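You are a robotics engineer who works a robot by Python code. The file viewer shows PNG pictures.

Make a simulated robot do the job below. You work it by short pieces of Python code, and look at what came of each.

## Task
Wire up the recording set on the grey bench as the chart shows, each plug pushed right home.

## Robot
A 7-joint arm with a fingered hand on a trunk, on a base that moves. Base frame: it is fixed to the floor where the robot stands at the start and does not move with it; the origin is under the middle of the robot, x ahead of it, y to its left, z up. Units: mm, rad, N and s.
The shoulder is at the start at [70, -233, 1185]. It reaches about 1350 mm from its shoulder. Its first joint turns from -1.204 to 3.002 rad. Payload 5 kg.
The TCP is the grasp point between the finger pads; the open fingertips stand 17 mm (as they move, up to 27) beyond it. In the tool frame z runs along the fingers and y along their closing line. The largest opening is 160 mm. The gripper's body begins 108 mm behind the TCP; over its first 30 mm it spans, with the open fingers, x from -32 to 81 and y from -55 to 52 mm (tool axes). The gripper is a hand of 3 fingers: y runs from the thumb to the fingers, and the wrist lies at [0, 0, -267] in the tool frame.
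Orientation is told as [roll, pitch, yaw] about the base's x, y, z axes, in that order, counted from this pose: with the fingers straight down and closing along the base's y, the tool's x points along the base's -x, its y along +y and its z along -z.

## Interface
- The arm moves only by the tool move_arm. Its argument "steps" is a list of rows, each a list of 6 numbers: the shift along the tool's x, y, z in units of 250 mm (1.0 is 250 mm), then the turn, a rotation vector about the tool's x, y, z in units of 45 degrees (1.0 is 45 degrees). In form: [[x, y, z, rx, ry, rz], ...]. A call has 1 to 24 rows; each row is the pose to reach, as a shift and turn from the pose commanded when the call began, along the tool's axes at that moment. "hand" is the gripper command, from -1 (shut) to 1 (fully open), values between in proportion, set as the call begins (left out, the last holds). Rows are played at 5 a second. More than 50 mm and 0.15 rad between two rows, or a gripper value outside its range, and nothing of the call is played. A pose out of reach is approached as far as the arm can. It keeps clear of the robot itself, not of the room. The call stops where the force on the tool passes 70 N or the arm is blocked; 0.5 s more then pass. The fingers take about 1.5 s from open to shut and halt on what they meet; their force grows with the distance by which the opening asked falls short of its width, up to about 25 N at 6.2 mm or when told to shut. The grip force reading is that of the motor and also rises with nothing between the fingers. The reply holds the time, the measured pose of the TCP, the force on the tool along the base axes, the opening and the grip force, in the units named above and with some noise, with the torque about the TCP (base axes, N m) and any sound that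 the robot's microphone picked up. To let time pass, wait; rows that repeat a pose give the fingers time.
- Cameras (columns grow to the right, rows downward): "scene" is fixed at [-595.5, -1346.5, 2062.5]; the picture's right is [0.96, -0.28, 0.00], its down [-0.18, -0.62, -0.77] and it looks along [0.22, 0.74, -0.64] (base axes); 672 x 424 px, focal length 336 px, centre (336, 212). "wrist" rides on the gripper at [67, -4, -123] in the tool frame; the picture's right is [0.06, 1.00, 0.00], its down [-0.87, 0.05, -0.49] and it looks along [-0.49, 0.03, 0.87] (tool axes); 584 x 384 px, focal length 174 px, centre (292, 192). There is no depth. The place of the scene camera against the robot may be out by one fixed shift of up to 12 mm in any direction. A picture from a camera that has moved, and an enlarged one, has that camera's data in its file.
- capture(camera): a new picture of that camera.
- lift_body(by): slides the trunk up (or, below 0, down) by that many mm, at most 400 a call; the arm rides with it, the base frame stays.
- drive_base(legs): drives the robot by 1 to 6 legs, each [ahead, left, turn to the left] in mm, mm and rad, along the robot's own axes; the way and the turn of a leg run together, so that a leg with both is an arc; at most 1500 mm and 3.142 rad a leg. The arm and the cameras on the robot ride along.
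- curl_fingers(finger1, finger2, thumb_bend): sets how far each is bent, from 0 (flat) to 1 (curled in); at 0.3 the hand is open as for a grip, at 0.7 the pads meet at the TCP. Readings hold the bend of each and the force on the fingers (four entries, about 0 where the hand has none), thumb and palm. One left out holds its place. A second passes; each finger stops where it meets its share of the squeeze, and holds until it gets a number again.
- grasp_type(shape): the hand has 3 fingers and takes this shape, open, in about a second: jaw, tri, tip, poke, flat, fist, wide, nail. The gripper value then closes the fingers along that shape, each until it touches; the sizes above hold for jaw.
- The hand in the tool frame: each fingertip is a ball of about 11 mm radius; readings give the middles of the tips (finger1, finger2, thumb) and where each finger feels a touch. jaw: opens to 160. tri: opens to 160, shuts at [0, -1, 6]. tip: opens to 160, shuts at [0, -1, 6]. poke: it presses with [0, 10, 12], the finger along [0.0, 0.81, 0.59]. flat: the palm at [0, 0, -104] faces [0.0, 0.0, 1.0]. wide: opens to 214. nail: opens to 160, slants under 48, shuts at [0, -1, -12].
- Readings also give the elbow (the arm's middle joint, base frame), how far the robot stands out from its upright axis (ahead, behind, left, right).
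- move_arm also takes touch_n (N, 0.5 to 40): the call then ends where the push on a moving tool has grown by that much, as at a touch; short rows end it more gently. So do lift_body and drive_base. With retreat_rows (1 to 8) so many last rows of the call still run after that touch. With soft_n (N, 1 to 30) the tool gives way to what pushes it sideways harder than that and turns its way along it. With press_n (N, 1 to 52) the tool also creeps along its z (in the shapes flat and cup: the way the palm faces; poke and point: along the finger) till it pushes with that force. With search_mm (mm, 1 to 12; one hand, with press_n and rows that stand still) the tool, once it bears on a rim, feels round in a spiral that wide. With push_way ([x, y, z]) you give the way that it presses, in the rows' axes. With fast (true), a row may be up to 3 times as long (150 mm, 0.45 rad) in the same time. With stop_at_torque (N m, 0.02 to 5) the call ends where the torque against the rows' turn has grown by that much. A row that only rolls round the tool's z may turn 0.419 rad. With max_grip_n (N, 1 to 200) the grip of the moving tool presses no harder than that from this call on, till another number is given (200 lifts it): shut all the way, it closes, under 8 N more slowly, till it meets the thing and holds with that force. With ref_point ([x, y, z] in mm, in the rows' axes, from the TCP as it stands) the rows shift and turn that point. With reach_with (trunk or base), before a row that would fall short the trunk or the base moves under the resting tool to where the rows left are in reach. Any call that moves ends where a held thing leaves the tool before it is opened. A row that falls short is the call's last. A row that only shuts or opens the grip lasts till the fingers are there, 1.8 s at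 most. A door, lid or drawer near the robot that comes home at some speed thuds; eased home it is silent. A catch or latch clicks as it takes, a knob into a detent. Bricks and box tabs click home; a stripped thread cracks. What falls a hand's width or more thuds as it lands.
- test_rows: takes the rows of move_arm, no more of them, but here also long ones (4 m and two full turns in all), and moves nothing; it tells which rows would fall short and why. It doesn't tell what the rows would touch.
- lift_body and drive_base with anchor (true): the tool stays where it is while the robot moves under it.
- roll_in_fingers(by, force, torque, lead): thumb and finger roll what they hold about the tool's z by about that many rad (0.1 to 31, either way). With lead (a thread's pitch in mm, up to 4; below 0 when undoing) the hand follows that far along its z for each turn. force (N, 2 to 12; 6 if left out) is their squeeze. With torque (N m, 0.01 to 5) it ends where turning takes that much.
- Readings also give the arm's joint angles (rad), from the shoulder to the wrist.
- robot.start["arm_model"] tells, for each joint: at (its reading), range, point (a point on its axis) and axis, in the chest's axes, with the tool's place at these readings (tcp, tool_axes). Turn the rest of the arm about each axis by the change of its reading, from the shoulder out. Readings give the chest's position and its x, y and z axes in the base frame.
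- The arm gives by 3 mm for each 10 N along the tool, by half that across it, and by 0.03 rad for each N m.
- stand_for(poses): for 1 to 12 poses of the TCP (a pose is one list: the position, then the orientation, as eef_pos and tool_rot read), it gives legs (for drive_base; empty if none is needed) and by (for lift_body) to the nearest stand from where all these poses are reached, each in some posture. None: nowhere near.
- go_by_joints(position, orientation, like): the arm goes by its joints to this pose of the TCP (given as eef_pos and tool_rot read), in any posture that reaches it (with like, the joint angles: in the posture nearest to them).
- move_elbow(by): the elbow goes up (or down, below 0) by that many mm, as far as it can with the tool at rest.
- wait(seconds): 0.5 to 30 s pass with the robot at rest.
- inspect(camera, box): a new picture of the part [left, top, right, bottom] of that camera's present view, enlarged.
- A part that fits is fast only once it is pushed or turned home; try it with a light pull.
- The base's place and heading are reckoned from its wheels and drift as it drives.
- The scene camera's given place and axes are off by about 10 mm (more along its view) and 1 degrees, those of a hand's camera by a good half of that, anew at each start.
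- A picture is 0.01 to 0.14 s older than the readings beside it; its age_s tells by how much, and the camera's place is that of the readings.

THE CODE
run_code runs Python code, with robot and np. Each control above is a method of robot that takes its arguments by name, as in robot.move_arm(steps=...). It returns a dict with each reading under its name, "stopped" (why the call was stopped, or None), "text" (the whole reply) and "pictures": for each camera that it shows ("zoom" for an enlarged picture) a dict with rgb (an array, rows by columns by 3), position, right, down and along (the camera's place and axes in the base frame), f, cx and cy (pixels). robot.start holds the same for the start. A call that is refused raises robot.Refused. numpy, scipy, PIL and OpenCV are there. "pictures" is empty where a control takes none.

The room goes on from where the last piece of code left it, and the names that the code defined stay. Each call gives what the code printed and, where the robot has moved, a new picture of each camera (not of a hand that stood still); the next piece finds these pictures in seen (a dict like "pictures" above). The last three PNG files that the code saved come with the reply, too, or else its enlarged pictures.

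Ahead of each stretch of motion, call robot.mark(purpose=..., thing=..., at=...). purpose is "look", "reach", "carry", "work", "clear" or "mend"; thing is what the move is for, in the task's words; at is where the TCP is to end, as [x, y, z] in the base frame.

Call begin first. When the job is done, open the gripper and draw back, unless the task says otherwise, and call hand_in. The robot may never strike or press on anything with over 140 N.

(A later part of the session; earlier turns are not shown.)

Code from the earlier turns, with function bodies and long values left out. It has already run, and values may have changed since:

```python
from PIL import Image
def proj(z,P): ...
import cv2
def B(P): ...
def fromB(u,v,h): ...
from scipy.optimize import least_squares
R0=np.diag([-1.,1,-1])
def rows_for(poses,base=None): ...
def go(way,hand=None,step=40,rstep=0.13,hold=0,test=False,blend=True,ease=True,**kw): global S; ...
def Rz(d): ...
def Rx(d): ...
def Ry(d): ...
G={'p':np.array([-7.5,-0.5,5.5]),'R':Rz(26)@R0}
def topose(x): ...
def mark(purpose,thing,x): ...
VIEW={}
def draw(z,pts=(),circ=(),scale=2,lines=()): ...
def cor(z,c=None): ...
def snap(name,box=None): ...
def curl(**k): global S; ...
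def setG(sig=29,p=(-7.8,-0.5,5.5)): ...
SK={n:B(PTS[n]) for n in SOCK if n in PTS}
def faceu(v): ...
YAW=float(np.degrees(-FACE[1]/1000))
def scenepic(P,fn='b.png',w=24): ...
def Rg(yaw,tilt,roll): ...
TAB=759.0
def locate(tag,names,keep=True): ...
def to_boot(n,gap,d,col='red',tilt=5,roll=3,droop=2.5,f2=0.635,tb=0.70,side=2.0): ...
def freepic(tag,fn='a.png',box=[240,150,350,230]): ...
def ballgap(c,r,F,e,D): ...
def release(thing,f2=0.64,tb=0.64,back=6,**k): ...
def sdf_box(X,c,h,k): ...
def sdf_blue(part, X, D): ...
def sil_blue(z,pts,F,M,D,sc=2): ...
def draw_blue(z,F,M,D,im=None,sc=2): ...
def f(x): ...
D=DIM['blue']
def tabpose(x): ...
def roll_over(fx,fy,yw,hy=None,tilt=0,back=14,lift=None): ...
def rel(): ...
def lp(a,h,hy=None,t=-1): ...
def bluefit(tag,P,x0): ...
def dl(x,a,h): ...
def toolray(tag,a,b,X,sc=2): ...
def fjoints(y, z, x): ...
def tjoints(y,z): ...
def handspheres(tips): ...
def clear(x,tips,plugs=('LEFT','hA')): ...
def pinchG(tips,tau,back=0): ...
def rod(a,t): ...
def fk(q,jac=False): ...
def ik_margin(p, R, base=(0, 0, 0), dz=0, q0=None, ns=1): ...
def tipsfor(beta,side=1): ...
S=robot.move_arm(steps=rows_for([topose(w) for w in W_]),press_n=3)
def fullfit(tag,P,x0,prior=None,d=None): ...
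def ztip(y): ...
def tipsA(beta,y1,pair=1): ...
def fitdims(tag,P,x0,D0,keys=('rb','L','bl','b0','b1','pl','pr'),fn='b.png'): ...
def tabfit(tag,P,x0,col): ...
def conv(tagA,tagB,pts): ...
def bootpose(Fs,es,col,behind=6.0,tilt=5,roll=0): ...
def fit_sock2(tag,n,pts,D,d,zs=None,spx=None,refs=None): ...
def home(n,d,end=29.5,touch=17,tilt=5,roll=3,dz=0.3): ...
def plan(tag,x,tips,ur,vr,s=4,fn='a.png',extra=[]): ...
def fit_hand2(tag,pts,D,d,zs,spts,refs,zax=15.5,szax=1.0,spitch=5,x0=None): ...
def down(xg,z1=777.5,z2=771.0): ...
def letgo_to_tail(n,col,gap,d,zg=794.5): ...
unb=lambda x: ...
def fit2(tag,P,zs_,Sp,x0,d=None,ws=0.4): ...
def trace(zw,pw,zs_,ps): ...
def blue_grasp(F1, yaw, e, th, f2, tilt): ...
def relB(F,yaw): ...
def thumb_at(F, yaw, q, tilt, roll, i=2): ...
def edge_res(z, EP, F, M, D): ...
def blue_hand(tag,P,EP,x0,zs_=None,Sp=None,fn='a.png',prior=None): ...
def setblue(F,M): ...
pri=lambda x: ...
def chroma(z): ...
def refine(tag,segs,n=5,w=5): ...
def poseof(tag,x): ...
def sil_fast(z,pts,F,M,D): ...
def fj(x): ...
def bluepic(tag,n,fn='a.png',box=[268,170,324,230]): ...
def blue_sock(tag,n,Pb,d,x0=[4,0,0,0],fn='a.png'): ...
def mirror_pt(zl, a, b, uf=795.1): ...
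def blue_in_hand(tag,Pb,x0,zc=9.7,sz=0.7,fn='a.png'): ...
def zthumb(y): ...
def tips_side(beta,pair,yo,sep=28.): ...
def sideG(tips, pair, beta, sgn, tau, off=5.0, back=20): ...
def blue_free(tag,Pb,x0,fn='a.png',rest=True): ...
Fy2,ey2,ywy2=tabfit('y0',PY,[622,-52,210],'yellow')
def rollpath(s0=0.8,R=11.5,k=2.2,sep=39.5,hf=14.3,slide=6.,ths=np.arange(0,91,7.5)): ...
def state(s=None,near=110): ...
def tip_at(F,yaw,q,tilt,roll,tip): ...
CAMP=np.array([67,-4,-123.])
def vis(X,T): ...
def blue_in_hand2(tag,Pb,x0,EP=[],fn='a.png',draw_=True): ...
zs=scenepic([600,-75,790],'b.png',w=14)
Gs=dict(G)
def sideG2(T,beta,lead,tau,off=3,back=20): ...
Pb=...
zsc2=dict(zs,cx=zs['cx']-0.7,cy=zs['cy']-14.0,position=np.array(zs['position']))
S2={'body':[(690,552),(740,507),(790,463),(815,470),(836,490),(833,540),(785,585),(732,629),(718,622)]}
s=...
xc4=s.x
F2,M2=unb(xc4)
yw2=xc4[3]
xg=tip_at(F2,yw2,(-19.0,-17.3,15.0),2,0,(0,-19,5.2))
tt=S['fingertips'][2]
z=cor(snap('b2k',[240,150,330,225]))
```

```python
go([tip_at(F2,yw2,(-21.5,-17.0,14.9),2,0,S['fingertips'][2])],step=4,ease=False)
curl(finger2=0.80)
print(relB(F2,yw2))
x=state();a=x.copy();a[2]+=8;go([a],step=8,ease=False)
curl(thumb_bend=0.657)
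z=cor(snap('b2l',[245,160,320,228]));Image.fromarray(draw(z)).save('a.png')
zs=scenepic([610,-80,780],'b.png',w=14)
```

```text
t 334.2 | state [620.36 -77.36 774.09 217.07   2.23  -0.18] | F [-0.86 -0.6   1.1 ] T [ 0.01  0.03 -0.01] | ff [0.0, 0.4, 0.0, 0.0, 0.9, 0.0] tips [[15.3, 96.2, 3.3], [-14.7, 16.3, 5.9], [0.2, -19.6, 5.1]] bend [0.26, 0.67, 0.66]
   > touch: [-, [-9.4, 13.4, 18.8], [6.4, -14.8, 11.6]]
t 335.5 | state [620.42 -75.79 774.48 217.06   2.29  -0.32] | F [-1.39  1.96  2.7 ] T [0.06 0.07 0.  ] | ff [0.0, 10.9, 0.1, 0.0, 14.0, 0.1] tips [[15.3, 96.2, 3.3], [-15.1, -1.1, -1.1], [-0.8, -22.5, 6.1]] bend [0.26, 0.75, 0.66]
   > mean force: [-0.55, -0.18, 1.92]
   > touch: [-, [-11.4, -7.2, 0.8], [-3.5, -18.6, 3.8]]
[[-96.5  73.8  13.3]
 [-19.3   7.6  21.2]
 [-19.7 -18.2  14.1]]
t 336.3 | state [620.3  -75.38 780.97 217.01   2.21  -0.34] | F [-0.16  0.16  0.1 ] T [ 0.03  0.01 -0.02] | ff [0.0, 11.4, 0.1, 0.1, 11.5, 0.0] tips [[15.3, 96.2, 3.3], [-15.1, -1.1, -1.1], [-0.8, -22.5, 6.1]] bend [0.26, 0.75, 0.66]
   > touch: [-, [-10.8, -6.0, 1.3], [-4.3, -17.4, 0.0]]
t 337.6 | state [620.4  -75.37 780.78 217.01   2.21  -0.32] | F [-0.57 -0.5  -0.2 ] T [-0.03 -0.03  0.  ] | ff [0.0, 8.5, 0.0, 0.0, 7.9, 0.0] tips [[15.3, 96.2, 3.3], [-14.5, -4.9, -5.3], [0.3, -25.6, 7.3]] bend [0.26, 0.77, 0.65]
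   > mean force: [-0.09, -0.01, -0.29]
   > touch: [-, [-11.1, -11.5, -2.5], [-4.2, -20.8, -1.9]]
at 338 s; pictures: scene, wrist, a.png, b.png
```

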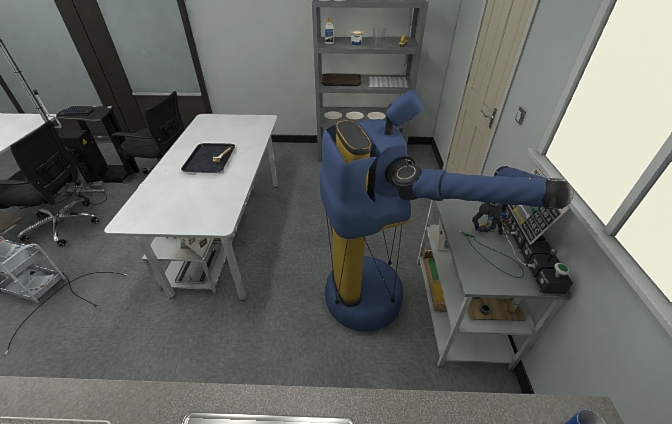

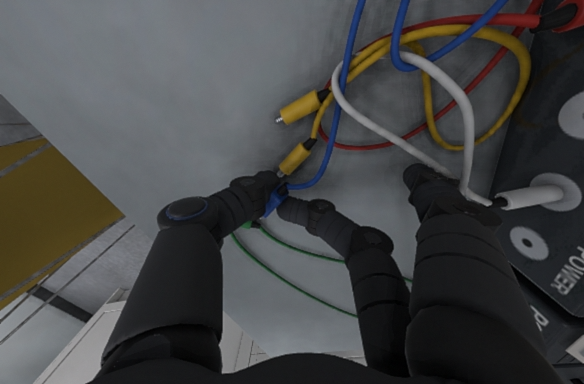

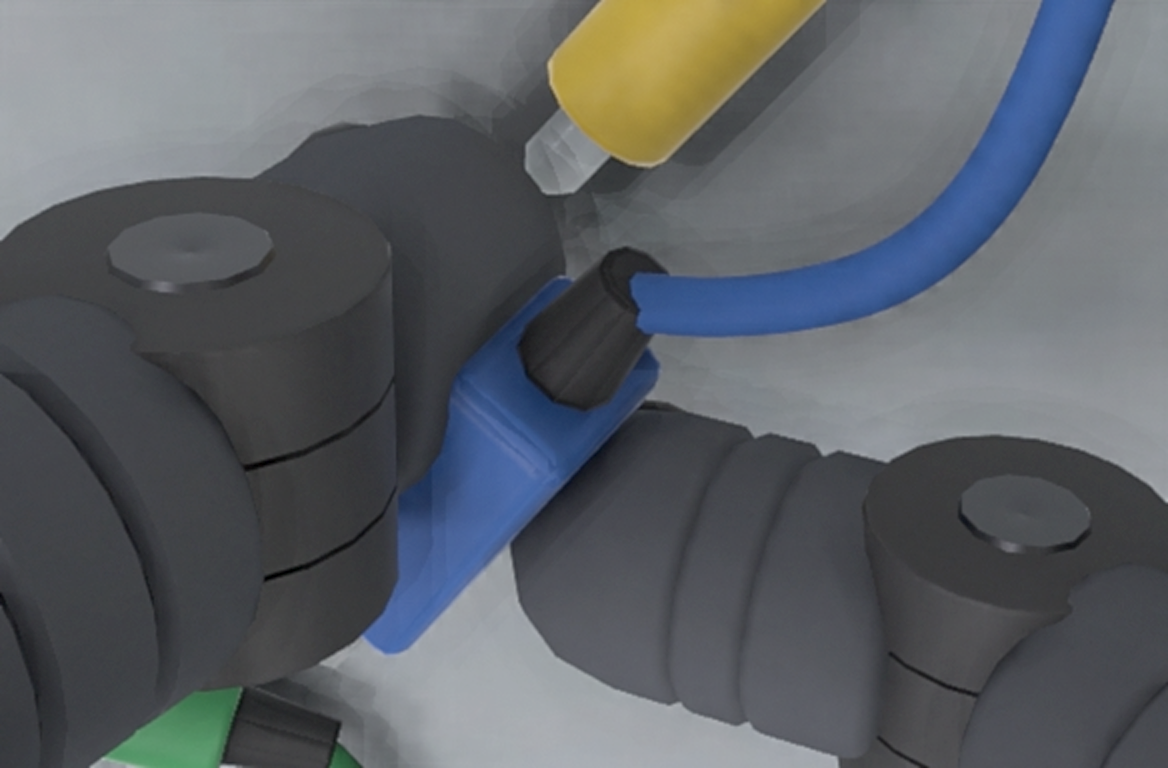

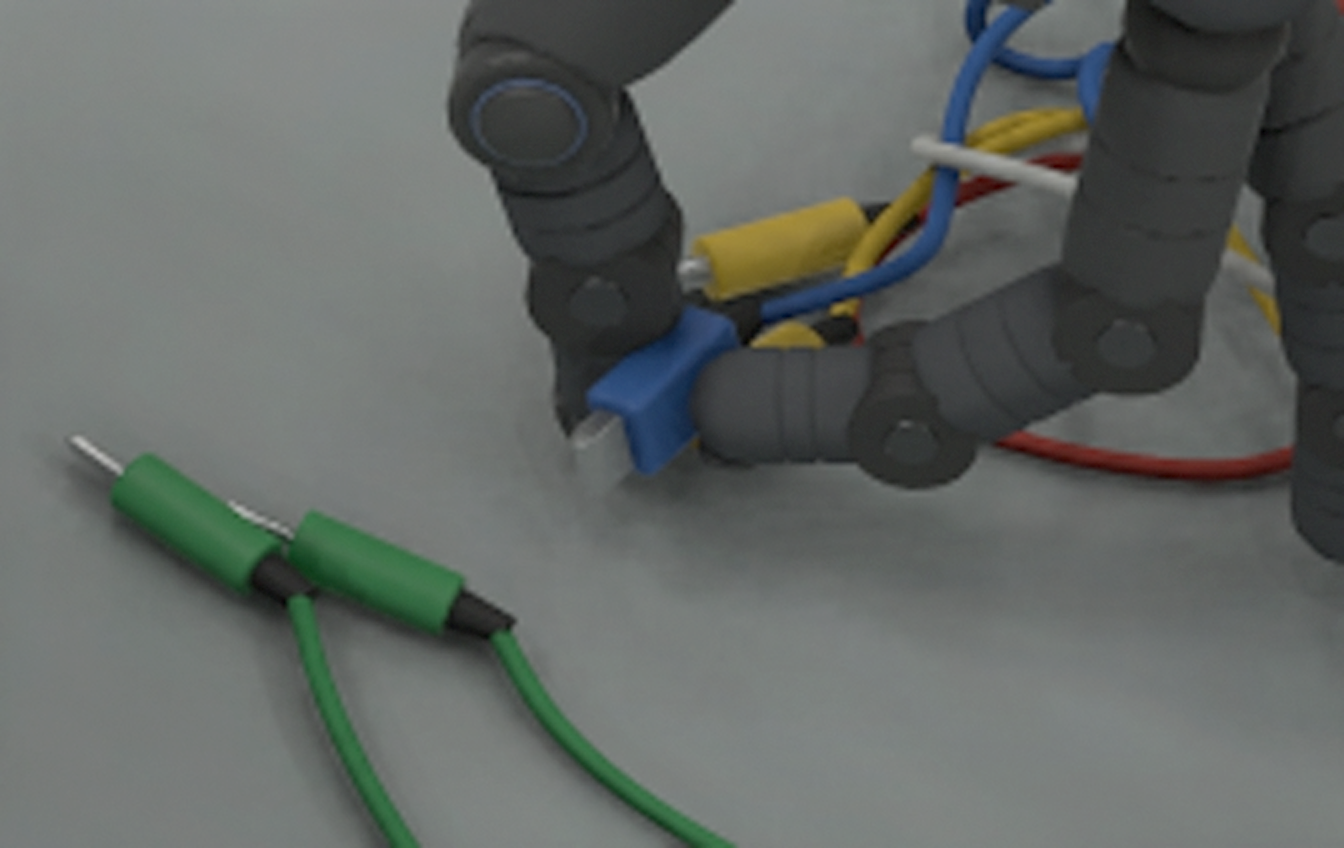

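```python
Pb=dict(body=refine('b2l',[((410,645),(505,545)),((570,480),(650,390)),((480,350),(548,285))])+refine('b2l',[((368,638),(382,650)),((650,352),(657,362))],n=2),boot=[(600,262),(535,322),(653,338),(612,392)])
EP=[((470,395),(-27.3,8.0,0),2),((540,465),(-27.3,8.0,0),2)]
def blue_in_hand2(tag,Pb,x0,EP=[],fn='a.png',gap=(1,),zs_=None,Sp=None,d=(0,0,0)):
    z=cor(VIEW[tag]);p,R=z['pose'];t=np.array(z['tips'])
    def un(x): return x[:3],(Ry(x[4])@Rz(x[3])@R0).T@Rx(x[5])
    def f(x):
        F,M=un(x);g=[sdf_blue('body',((t[i]-F)@M)[None],D)[0]-(0,7.6,9.6)[i] for i in gap]
        r=np.r_[sil_fast(z,Pb,p+R@F,R@M,D)/0.12,edge_res(z,EP,p+R@F,R@M,D)/0.4,np.array(g)/0.8]
        return r if zs_ is None else np.r_[r,sil_fast(zs_,Sp,p+R@F+fromB(*d),R@M,D)/0.5]
    s=least_squares(f,x0,jac='3-point',x_scale=[1,1,1,2,2,2]);F,M=un(s.x)
    print(s.x,'sd',np.sqrt(np.diag(np.linalg.inv(s.jac.T@s.jac))),'rms',np.sqrt(np.mean(s.fun**2)))
    print('tips in plug frame',((t-F)@M).round(1).tolist())
    Image.fromarray(draw_blue(z,p+R@F,R@M,D)).save(fn);return s.x,F,M
zsc2=dict(zs,cx=zs['cx']-0.7,cy=zs['cy']-14.0,position=np.array(zs['position']))
S2={'body':[(588,398),(610,370),(690,307),(715,312),(735,330),(670,462),(645,474),(635,462)]}
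xh6,Fb,Mb=blue_in_hand2('b2l',Pb,[-24,-22,6,33,-15,120],EP=EP,zs_=zsc2,Sp=S2)
p,R=VIEW['b2l']['pose'];Image.fromarray(draw_blue(zsc2,p+R@Fb,R@Mb,D)).save('b.png')
def evalgrip(Fb,Mb,T=None):
    Gs=dict(G);M=Mb@Rx(180) if (Mb[:,2]@[0,0,-1.])<0 else Mb
    G['p']=Fb;G['R']=M.T;x=list(SK['CAM'])+[YAW,0,0];p,R=topose(x);w=B(-R[:,2])
    print('hand roll',round(np.degrees(np.arctan2(-w[1],w[2]))),'back',round(np.degrees(np.arcsin(-w[0]))),clear(x,T or S['fingertips'],plugs=('hCAM','hA')));G.update(Gs)
evalgrip(Fb,Mb)
```

```text
[-23.28 -25.66   3.41  30.6  -16.72 110.19] sd [0.14 0.12 0.2  0.33 0.61 0.56] rms 1.3568244894212766
tips in plug frame [[-91.2, -55.0, -70.6], [-19.9, -1.7, -13.7], [-18.3, -4.9, 14.5]]
hand roll 70 back 16 {'table': (5.3, 'th1'), 'box': (3.4, 'th1'), 'hCAM': (-5.6, 'th2'), 'hA': (18.9, 'palm'), 'chart': (25.3, 'palm')}
at 338 s; pictures: a.png, b.png
```

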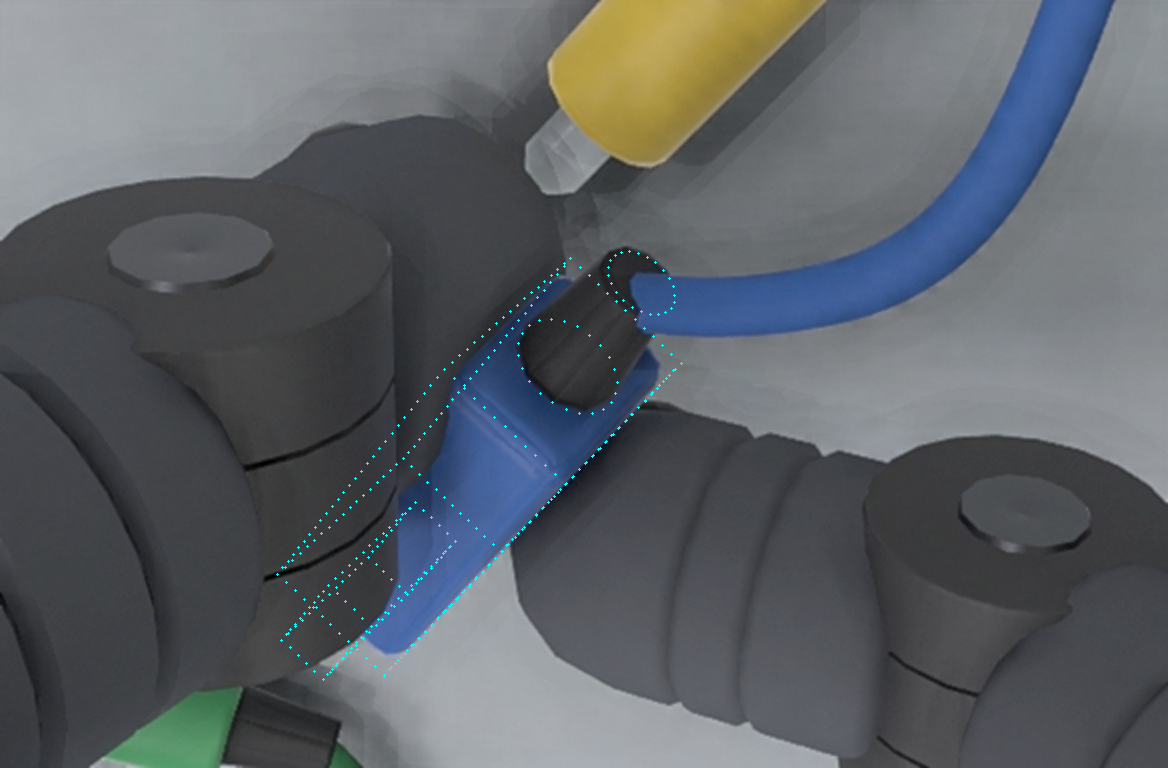

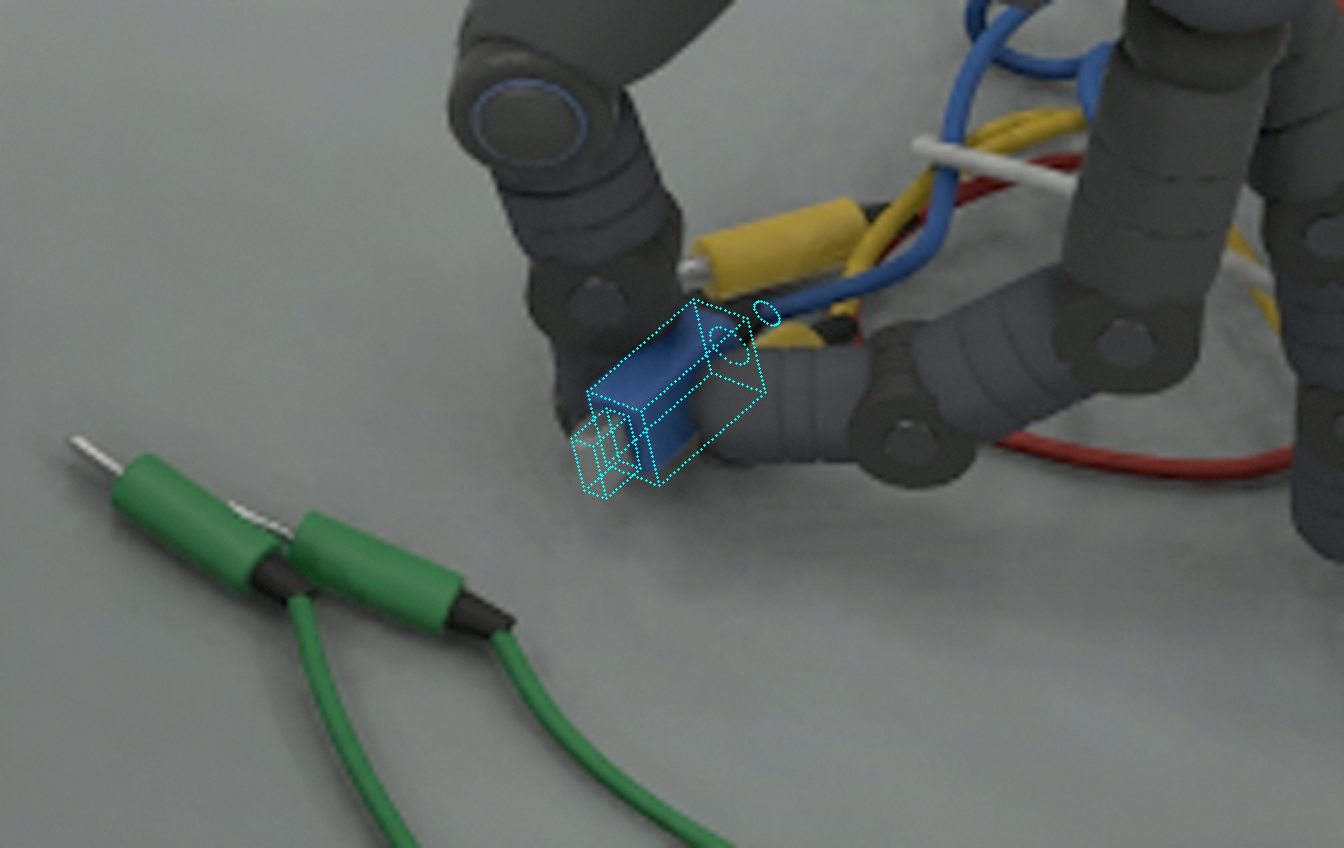

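```python
curl(finger2=0.83)
Mf=Mb@Rx(180);setblue(Fb,Mf)
x=state();print(x)
way=[[x[0],x[1],x[2]+45,x[3]-3,x[4],x[5]],[555,-20,860,165,-12,-66],[595,120,865,92,-12,-62],[700,215,862,28,-8,-52],[752,185,838,-2,-3,-32]]
for w in way:print(w,ik_margin(*topose(w))[:2],clear(w,S['fingertips'],plugs=('hCAM',)))
print(robot.test_rows(steps=rows_for([topose(w) for w in way]))['text'])
mark('carry','blue plug',[SK['CAM'][0]-10,SK['CAM'][1],SK['CAM'][2],0,0,0])
go(way,step=35,rstep=0.13,hold=2)
print('elbow',B(np.array(S['elbow'])),S['joint angles'])
z=cor(snap('b2m',[245,160,320,228]));p,R=z['pose'];Image.fromarray(draw_blue(z,p+R@Fb,R@Mb,D)).save('a.png')
zs=scenepic([720,80,790],'b.png',w=32)
```

```text
t 338.6 | state [620.5  -75.35 780.79 217.01   2.21  -0.32] | F [-0.06  0.51 -0.4 ] T [-0.03  0.03  0.01] | ff [0.0, 13.9, 0.1, 0.0, 13.9, 0.0] tips [[15.3, 96.2, 3.3], [-14.9, -4.4, -7.6], [0.1, -22.9, 4.4]] bend [0.26, 0.78, 0.64]
   > mean force: [-0.05, -0.03, -0.49]
   > touch: [-, [-11.3, -9.9, -3.8], [-3.8, -18.8, -0.5]]
G tip [-30.7  -30.04   6.  ]
[590.65 -88.78 780.56 253.14 -37.38 -65.62]
[np.float64(590.6456654858059), np.float64(-88.7794405972965), np.float64(825.561748633339), np.float64(250.1430905266181), np.float64(-37.376336503450325), np.float64(-65.62116412298481)] (np.float64(0.2652925588808652), 4) {'table': (53.7, 'f10'), 'box': (59.9, 'f10'), 'hCAM': (122.2, 'f10'), 'chart': (60.9, 'f10')}
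[555, -20, 860, 165, -12, -66] (np.float64(0.2707735608467563), 4) {'table': (76.4, 'f10'), 'box': (147.0, 'cam'), 'chart': (130.2, 'cam'), 'hCAM': (163.1, 'th0')}
[595, 120, 865, 92, -12, -62] (np.float64(0.24352904701510925), 4) {'table': (88.6, 'th0'), 'box': (158.6, 'th2'), 'chart': (160.6, 'th2'), 'hCAM': (142.2, 'th1')}
[700, 215, 862, 28, -8, -52] (np.float64(-0.7251002028972202), 7) {'table': (83.9, 'th0'), 'box': (98.3, 'th2'), 'hCAM': (138.4, 'th2'), 'chart': (161.8, 'palm')}
[752, 185, 838, -2, -3, -32] (np.float64(-0.7515809777162565), 7) {'table': (56.9, 'th0'), 'box': (57.8, 'th2'), 'hCAM': (80.4, 'th2'), 'chart': (61.2, 'th1')}
would fall short: row 4, 5 (row 4: joint 3, 7 at its end (1 is at the shoulder); short by 57.0 mm and 1.955 rad; another posture of the arm reaches the last pose; with reach_with the robot looks for a place from which the rows are in reach)
fingertips at the last pose, as now bent (base frame): [[713.0, 56.0, 874.0], [749.0, -40.0, 854.0], [744.0, -51.0, 830.0]]
t 347.6 | state [752.6  185.95 841.02  -2.04  -2.85 -32.03] | F [ 1.07 -1.01 -0.3 ] T [-0.05 -0.04  0.03] | ff [0.1, 13.8, 0.0, 0.0, 13.9, 0.1] tips [[15.3, 96.2, 3.3], [-14.9, -4.4, -7.6], [0.1, -22.9, 4.4]] bend [0.26, 0.78, 0.64]
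   > mean force: [0.29, -0.53, -0.09]
   > touch: [-, [-10.8, -10.2, -4.5], [-4.3, -17.9, 0.1]]
elbow [ 658.7  -418.75 1215.6 ] [1.663, 0.785, -1.845, 2.171, -0.744, -0.421, 1.176]
at 348 s; pictures: scene, wrist, a.png, b.png
```

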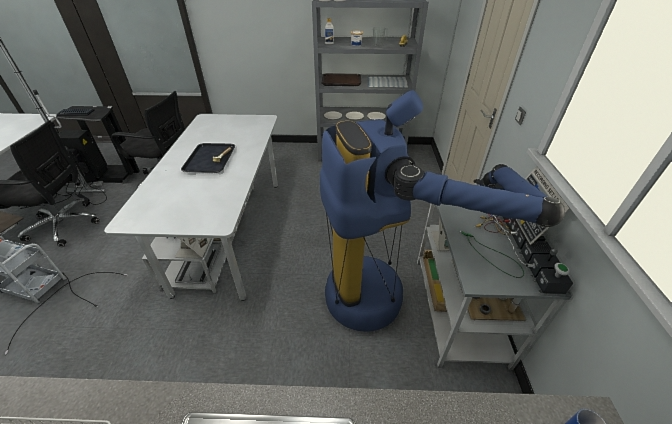

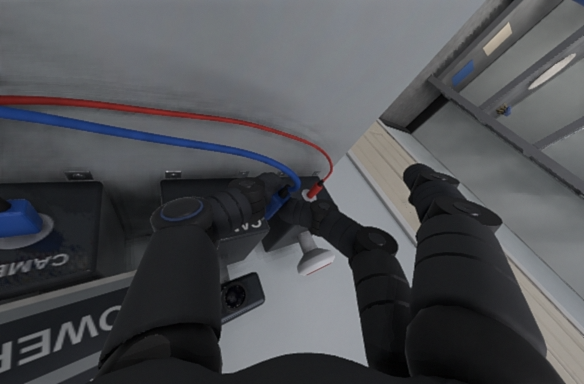

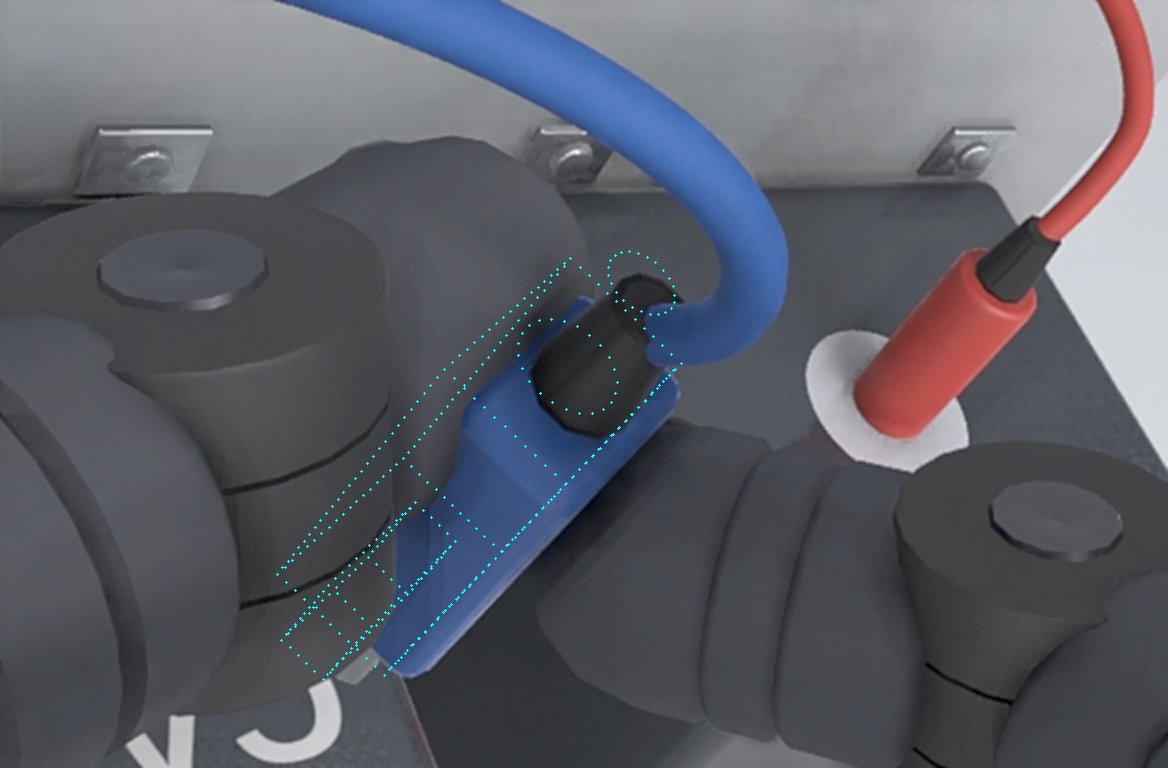

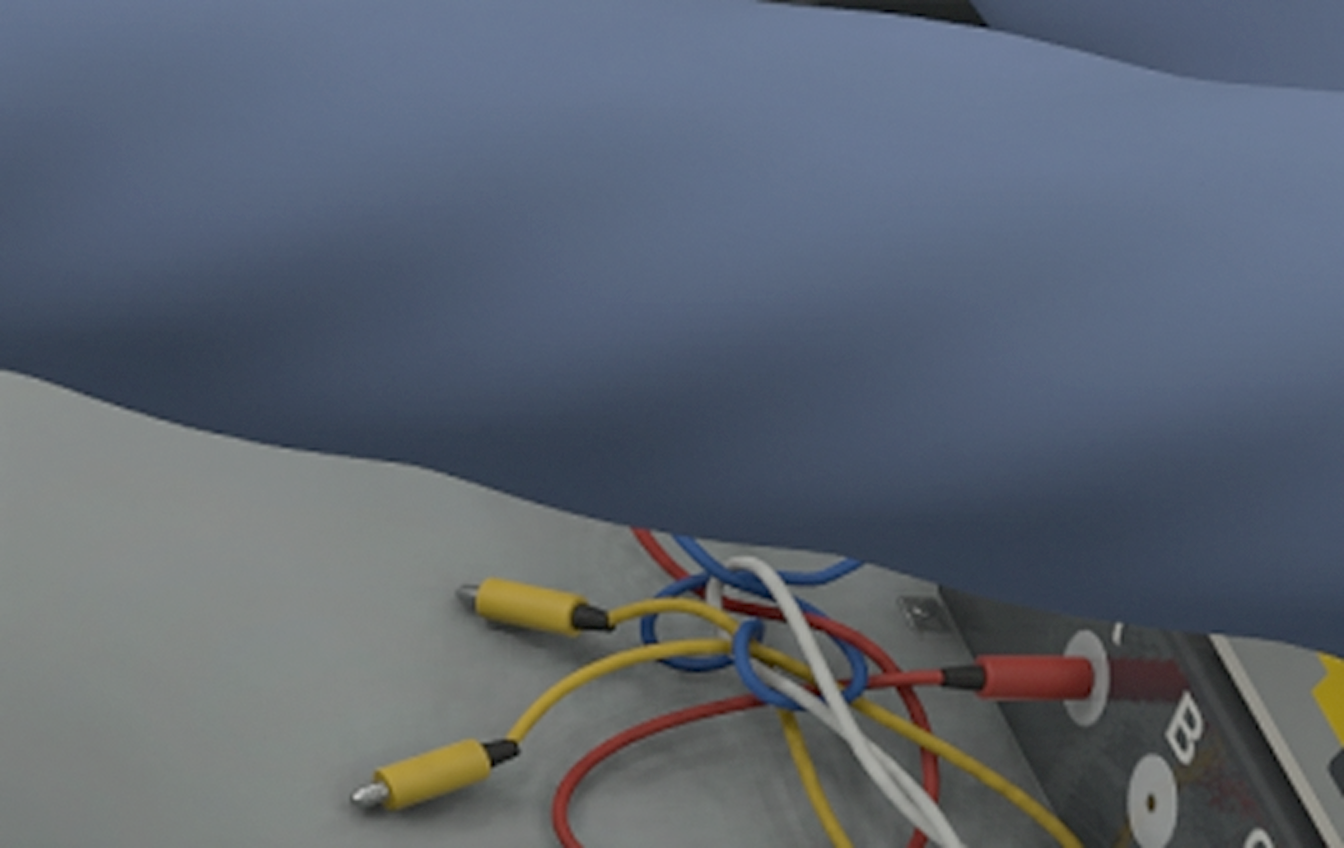

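```python
z=cor(snap('b2n',[258,176,308,226]));im=draw(z).astype(float);im=np.clip((im-25)*2.0,0,255).astype(np.uint8);Image.fromarray(im).save('a.png')
```

```text
at 348 s; pictures: a.png
```

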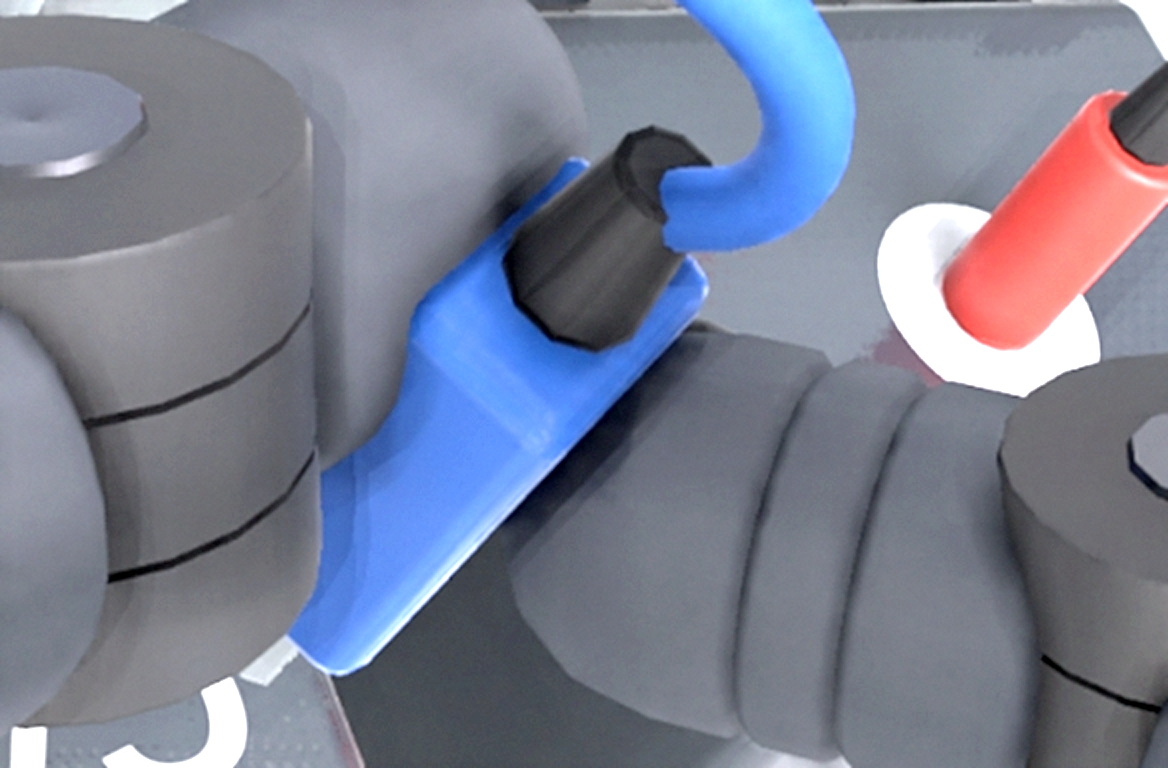

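```python
xa_,_,_=blue_in_hand2('b2l',Pb,xh6,EP=EP,fn='c.png')
Pn=dict(body=refine('b2n',[((380,650),(500,522)),((570,450),(695,315)),((430,293),(560,172))])+refine('b2n',[((293,640),(322,666)),((697,265),(705,280)),((572,158),(584,160))],n=2),
        boot=[(616,165),(580,177),(520,232),(503,265),(513,302),(545,337),(595,352),(635,335),(660,295),(625,138),(655,126),(690,140)],pin=[(285,667),(297,656)])
EPn=[((440,358),(-27.3,8.0,0),2),((525,437),(-27.3,8.0,0),2)]
Pn2=dict(Pn,boot=[(580,177),(520,232),(635,335),(660,295),(625,138),(655,126),(690,140)])
xh7,Fb,Mb=blue_in_hand2('b2n',Pn2,xh6,EP=EPn)
evalgrip(Fb,Mb)
```

```text
[-24.12 -25.8    4.39  30.84 -15.49 109.92] sd [0.36 0.14 0.42 0.37 0.82 0.59] rms 1.125725774893855
tips in plug frame [[-93.2, -52.0, -71.1], [-20.9, -0.4, -13.7], [-19.5, -3.7, 14.5]]
[-24.5  -23.87   2.65  29.71 -17.53 111.16] sd [0.32 0.11 0.39 0.28 0.62 0.46] rms 1.8636277329146071
tips in plug frame [[-89.5, -57.5, -68.4], [-20.2, -0.3, -12.9], [-20.3, -3.6, 13.6]]
hand roll 69 back 17 {'table': (4.6, 'th2'), 'box': (4.8, 'th1'), 'hCAM': (-5.2, 'th2'), 'hA': (21.3, 'palm'), 'chart': (27.4, 'palm')}
at 348 s; pictures: c.png, a.png
```

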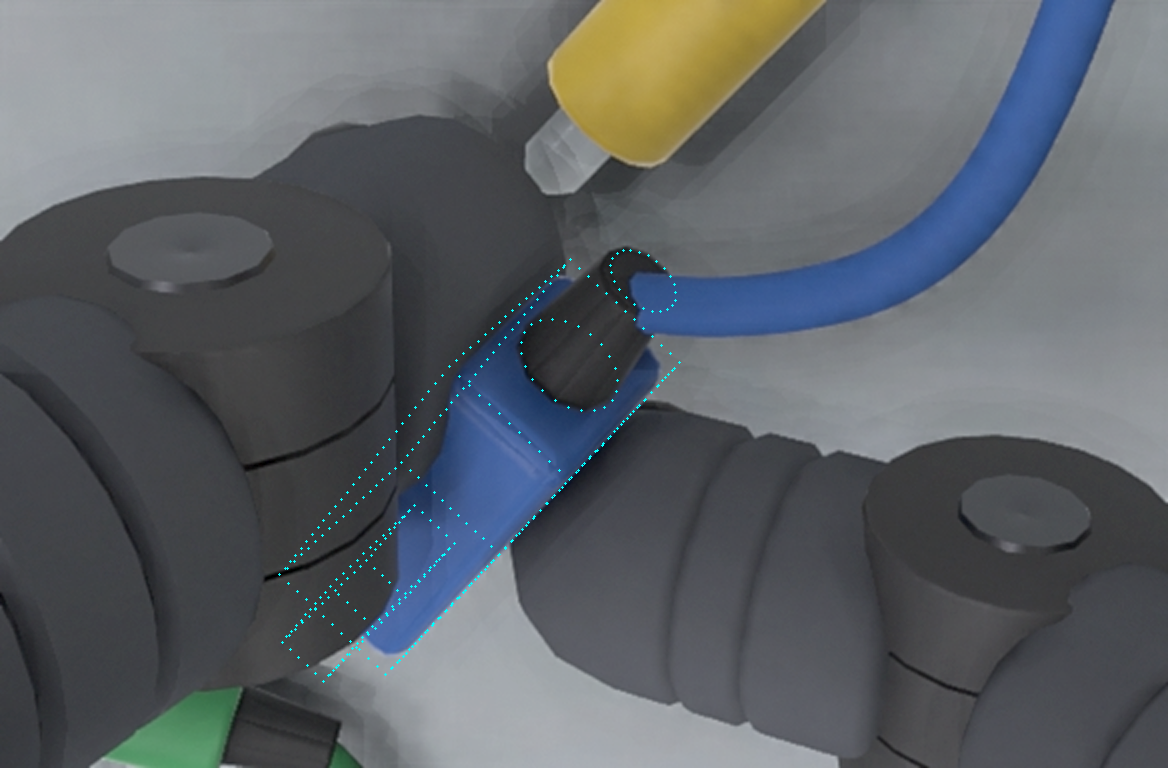

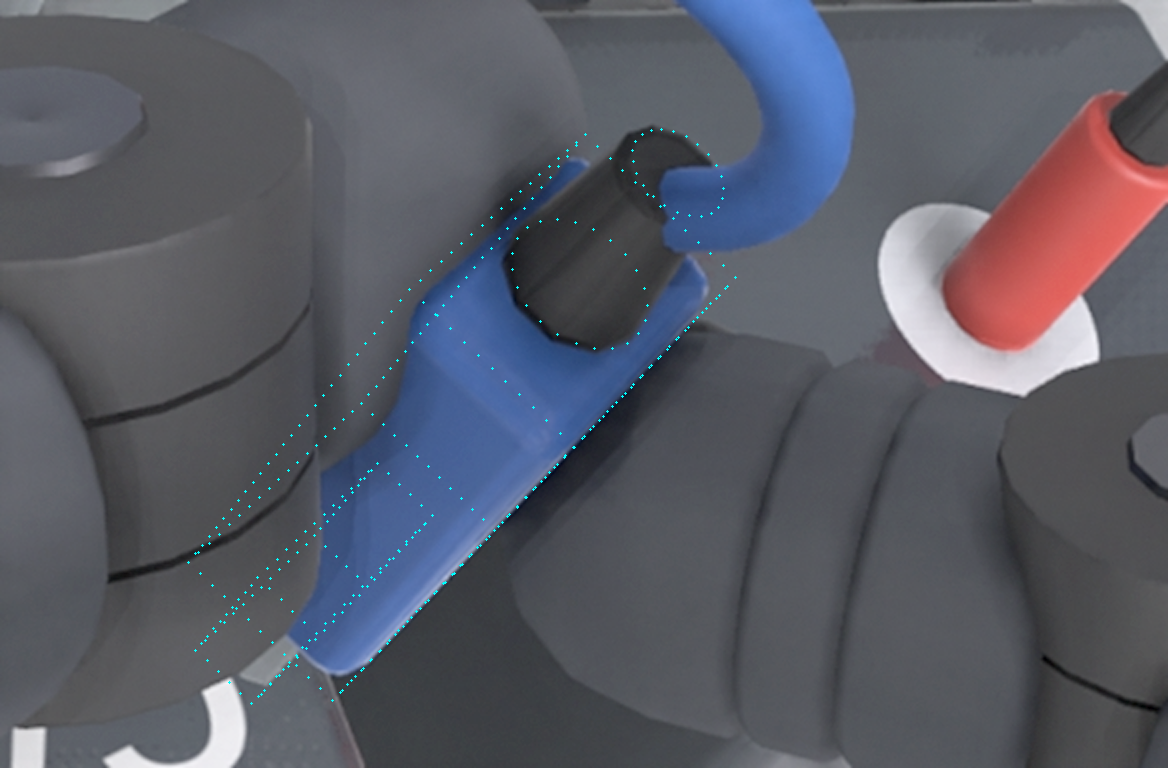

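```python
ray_=(Fb-CAMP)/np.linalg.norm(Fb-CAMP);Fb=Fb-0.5*ray_
setblue(Fb,Mb@Rx(180));k=SK['CAM'];print(state(near=0))
for du,yw_ in((-10,-5),(0,-5),(4,-5),(4,-15),(8.5,-15)):
    x=[k[0]+du,k[1],k[2],yw_,0,-2];p,R=topose(x);print(du,yw_,clear(x,S['fingertips'],plugs=('hCAM','hA')),B(p+R@np.array([70,-4,-128])).round(0))
way=[[k[0]-24,k[1]+8,k[2]+16,-6,-1,-12],[k[0]-10,k[1]+0.8,k[2]+1,-4.5,0,-2]]
go(way,test=True)
go(way,step=12,rstep=0.09,hold=2)
print('elbow',B(np.array(S['elbow'])),S['joint angles'])
z=cor(snap('b2o',[225,150,325,240]));p,R=z['pose'];im=draw(z,pts=[fromB(*k),fromB(*SK['LEFT'])]);Image.fromarray(draw_blue(z,p+R@Fb,R@Mb,D,im=im)).save('a.png')
zs=scenepic([760,130,800],'b.png',w=24)
```

```text
G tip [-31.67 -28.06   4.96]
[752.29 187.14 843.12  -0.84  -2.97 -31.26]
-10 -5 {'table': (6.7, 'th1'), 'box': (26.1, 'th0'), 'hCAM': (13.6, 'palm'), 'hA': (39.9, 'palm'), 'chart': (58.3, 'palm')} [641.  75. 812.]
0 -5 {'table': (6.7, 'th1'), 'box': (16.1, 'th0'), 'hCAM': (9.2, 'th2'), 'hA': (35.5, 'palm'), 'chart': (48.9, 'palm')} [651.  75. 812.]
4 -5 {'table': (6.7, 'th1'), 'box': (12.1, 'th0'), 'hCAM': (6.9, 'th2'), 'hA': (34.1, 'palm'), 'chart': (45.2, 'palm')} [655.  75. 812.]
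4 -15 {'table': (6.7, 'th1'), 'box': (10.6, 'th0'), 'hCAM': (21.3, 'palm'), 'hA': (53.0, 'palm'), 'chart': (66.0, 'palm')} [641. 101. 812.]
8.5 -15 {'table': (6.7, 'th1'), 'box': (6.1, 'th0'), 'hCAM': (19.0, 'palm'), 'hA': (50.7, 'palm'), 'chart': (61.8, 'palm')} [646. 101. 812.]
6 every row is in reach
fingertips at the last pose, as now bent (base frame): [[729.0, 4.0, 866.0], [769.0, -77.0, 813.0], [769.0, -76.0, 786.0]]
t 349.8 | state [783.78 164.95 798.07  -4.28  -0.12  -2.2 ] | F [-0.54  0.03  0.1 ] T [-0.   -0.02  0.  ] | ff [0.1, 14.2, 0.0, 0.0, 14.3, 0.1] tips [[15.3, 96.2, 3.3], [-14.9, -4.4, -7.6], [0.3, -22.8, 4.1]] bend [0.26, 0.78, 0.64]
   > mean force: [0.32, -0.11, 0.42]
   > touch: [-, [-11.4, -9.7, -4.4], [-4.3, -18.5, -0.7]]
elbow [ 582.13 -531.18 1087.1 ] [1.278, 1.004, -1.826, 2.117, 0.068, -0.337, 0.621]
at 350 s; pictures: scene, wrist, a.png, b.png
```

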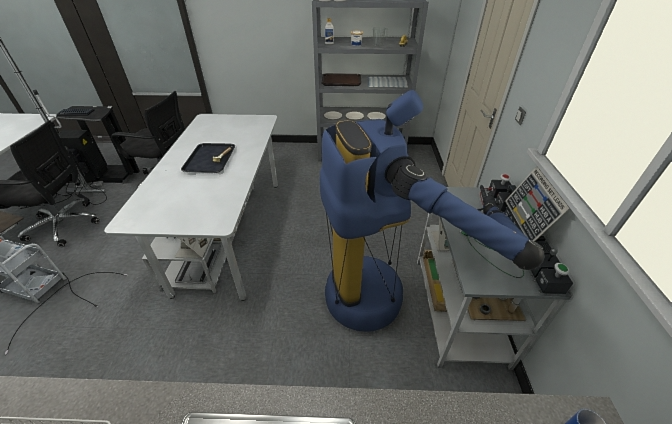

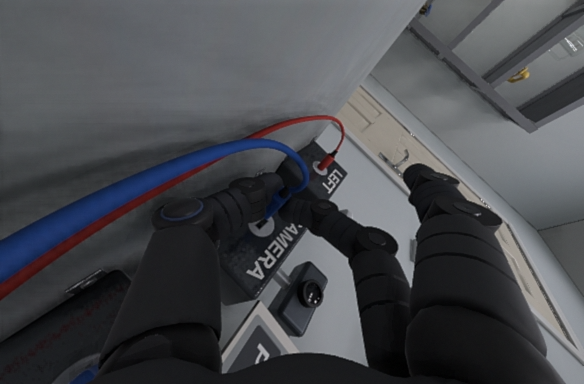

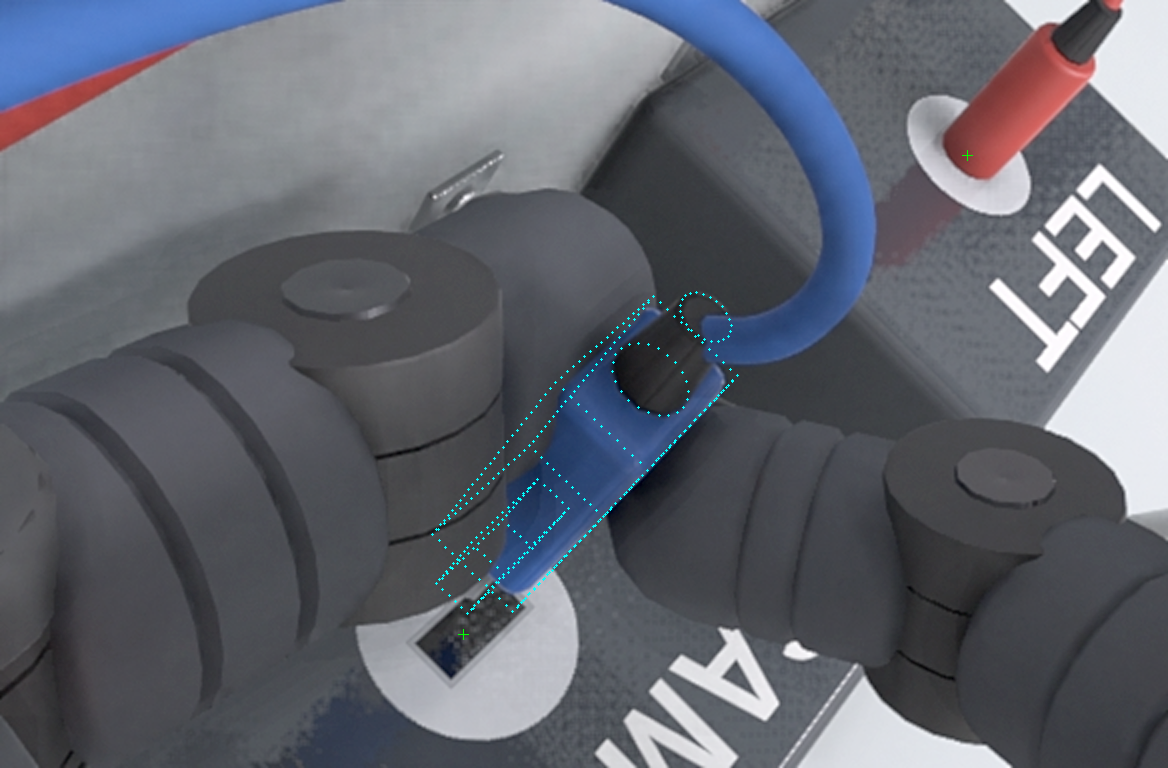

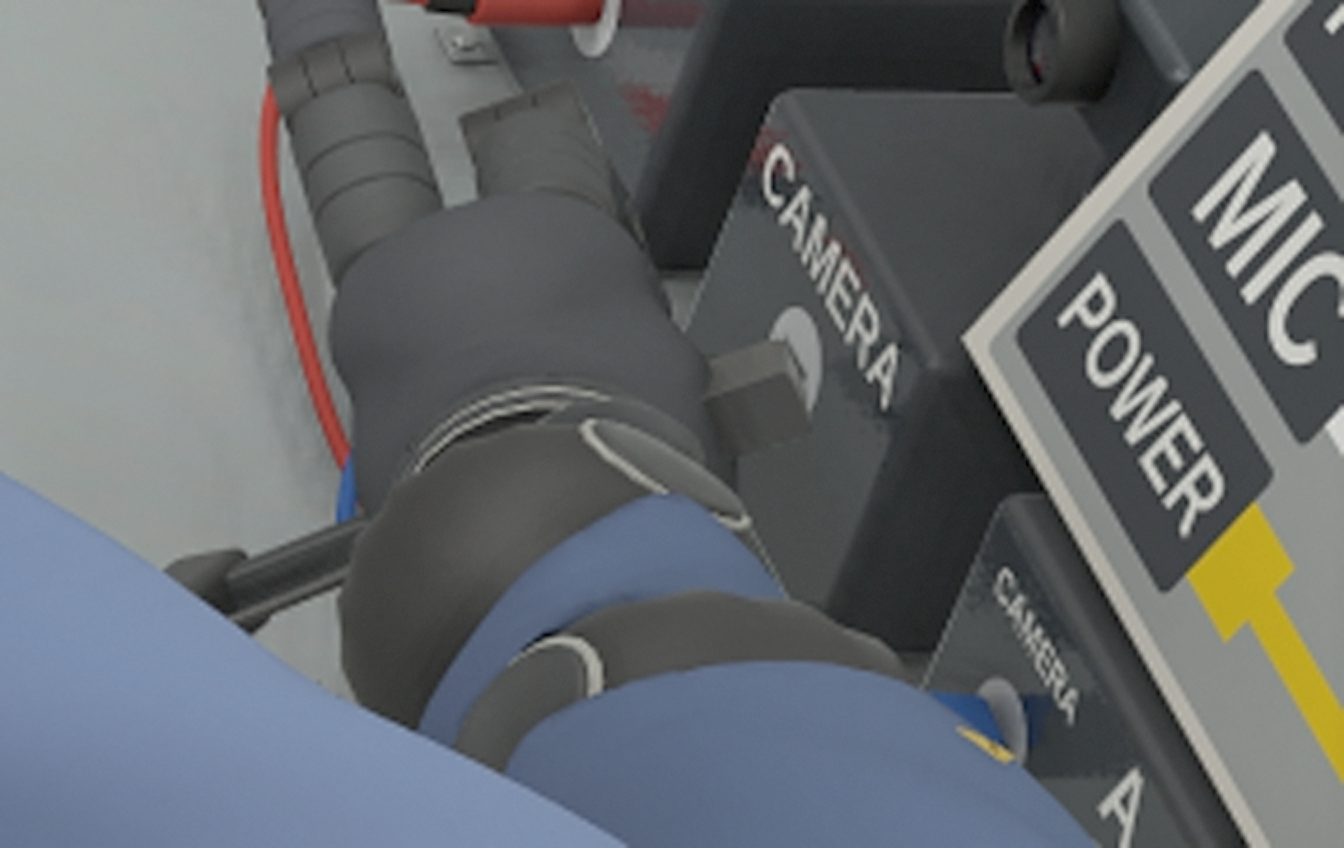

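```python
d=locate('b2p',['CAM','LEFT'],keep=False)
mark('work','blue plug',[k[0]+8,k[1],k[2],0,0,0])
x=[k[0]-2.0-d[0],k[1]+0.15-d[1],k[2]+0.2-d[2],-4,0,-1.5]
go([[x[0]-4,x[1]+0.3,x[2],-4,0,-1.5],x],step=3,ease=False,blend=False,hold=2)
d=locate('b2q',['CAM','LEFT'],keep=False)
def sidepic(tag,fn='a.png',box=[250,200,290,232]):
    z=cor(snap(tag,box));p,R=z['pose']
    im=draw(z,pts=[fromB(*(k-d))]).astype(float);im=np.clip((im-25)*1.7,0,255).astype(np.uint8)
    for dv in(-6.65,6.65):
        for dz in(-2.85,2.85):
            q=proj(z,fromB(*(k-d+[0,dv,dz])))*2;cv2.drawMarker(im,(int(q[0]),int(q[1])),(255,0,255),cv2.MARKER_CROSS,14,1)
    Image.fromarray(draw_blue(z,p+R@Fb,R@Mb,D,im=im)).save(fn)
sidepic('b2r')
```

```text
CAM offset v,z [ 1.39 -0.1 ] cover 0.64
   LEFT offset v,z [ 0.57 -0.1 ] cover 0.86
pose correction [ 0.09 -0.86  0.09] res(sig) [-0.69  0.69  0.42 -0.36] => ref [783.88 164.1  798.15]
t 351.1 | state [791.38 162.86 804.28  -4.34  -0.23  -1.68] | F [ 0.73 -0.6  -0.9 ] T [-0.    0.01  0.  ] | ff [0.1, 14.2, 0.0, 0.1, 14.3, 0.0] tips [[15.3, 96.2, 3.3], [-14.9, -4.4, -7.6], [0.3, -22.8, 4.1]] bend [0.26, 0.78, 0.64]
   > mean force: [-0.02, 0.24, -0.35]
   > touch: [-, [-11.3, -10.1, -4.2], [-4.3, -18.0, 0.2]]
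   CAM offset v,z [0.44 1.87] cover 0.47
   LEFT offset v,z [0.1  1.65] cover 0.86
pose correction [-0.04 -0.32 -1.54] res(sig) [-0.77 -0.34 -0.03 -0.29] => ref [791.34 162.54 802.74]
at 351 s; pictures: scene, wrist, a.png
```

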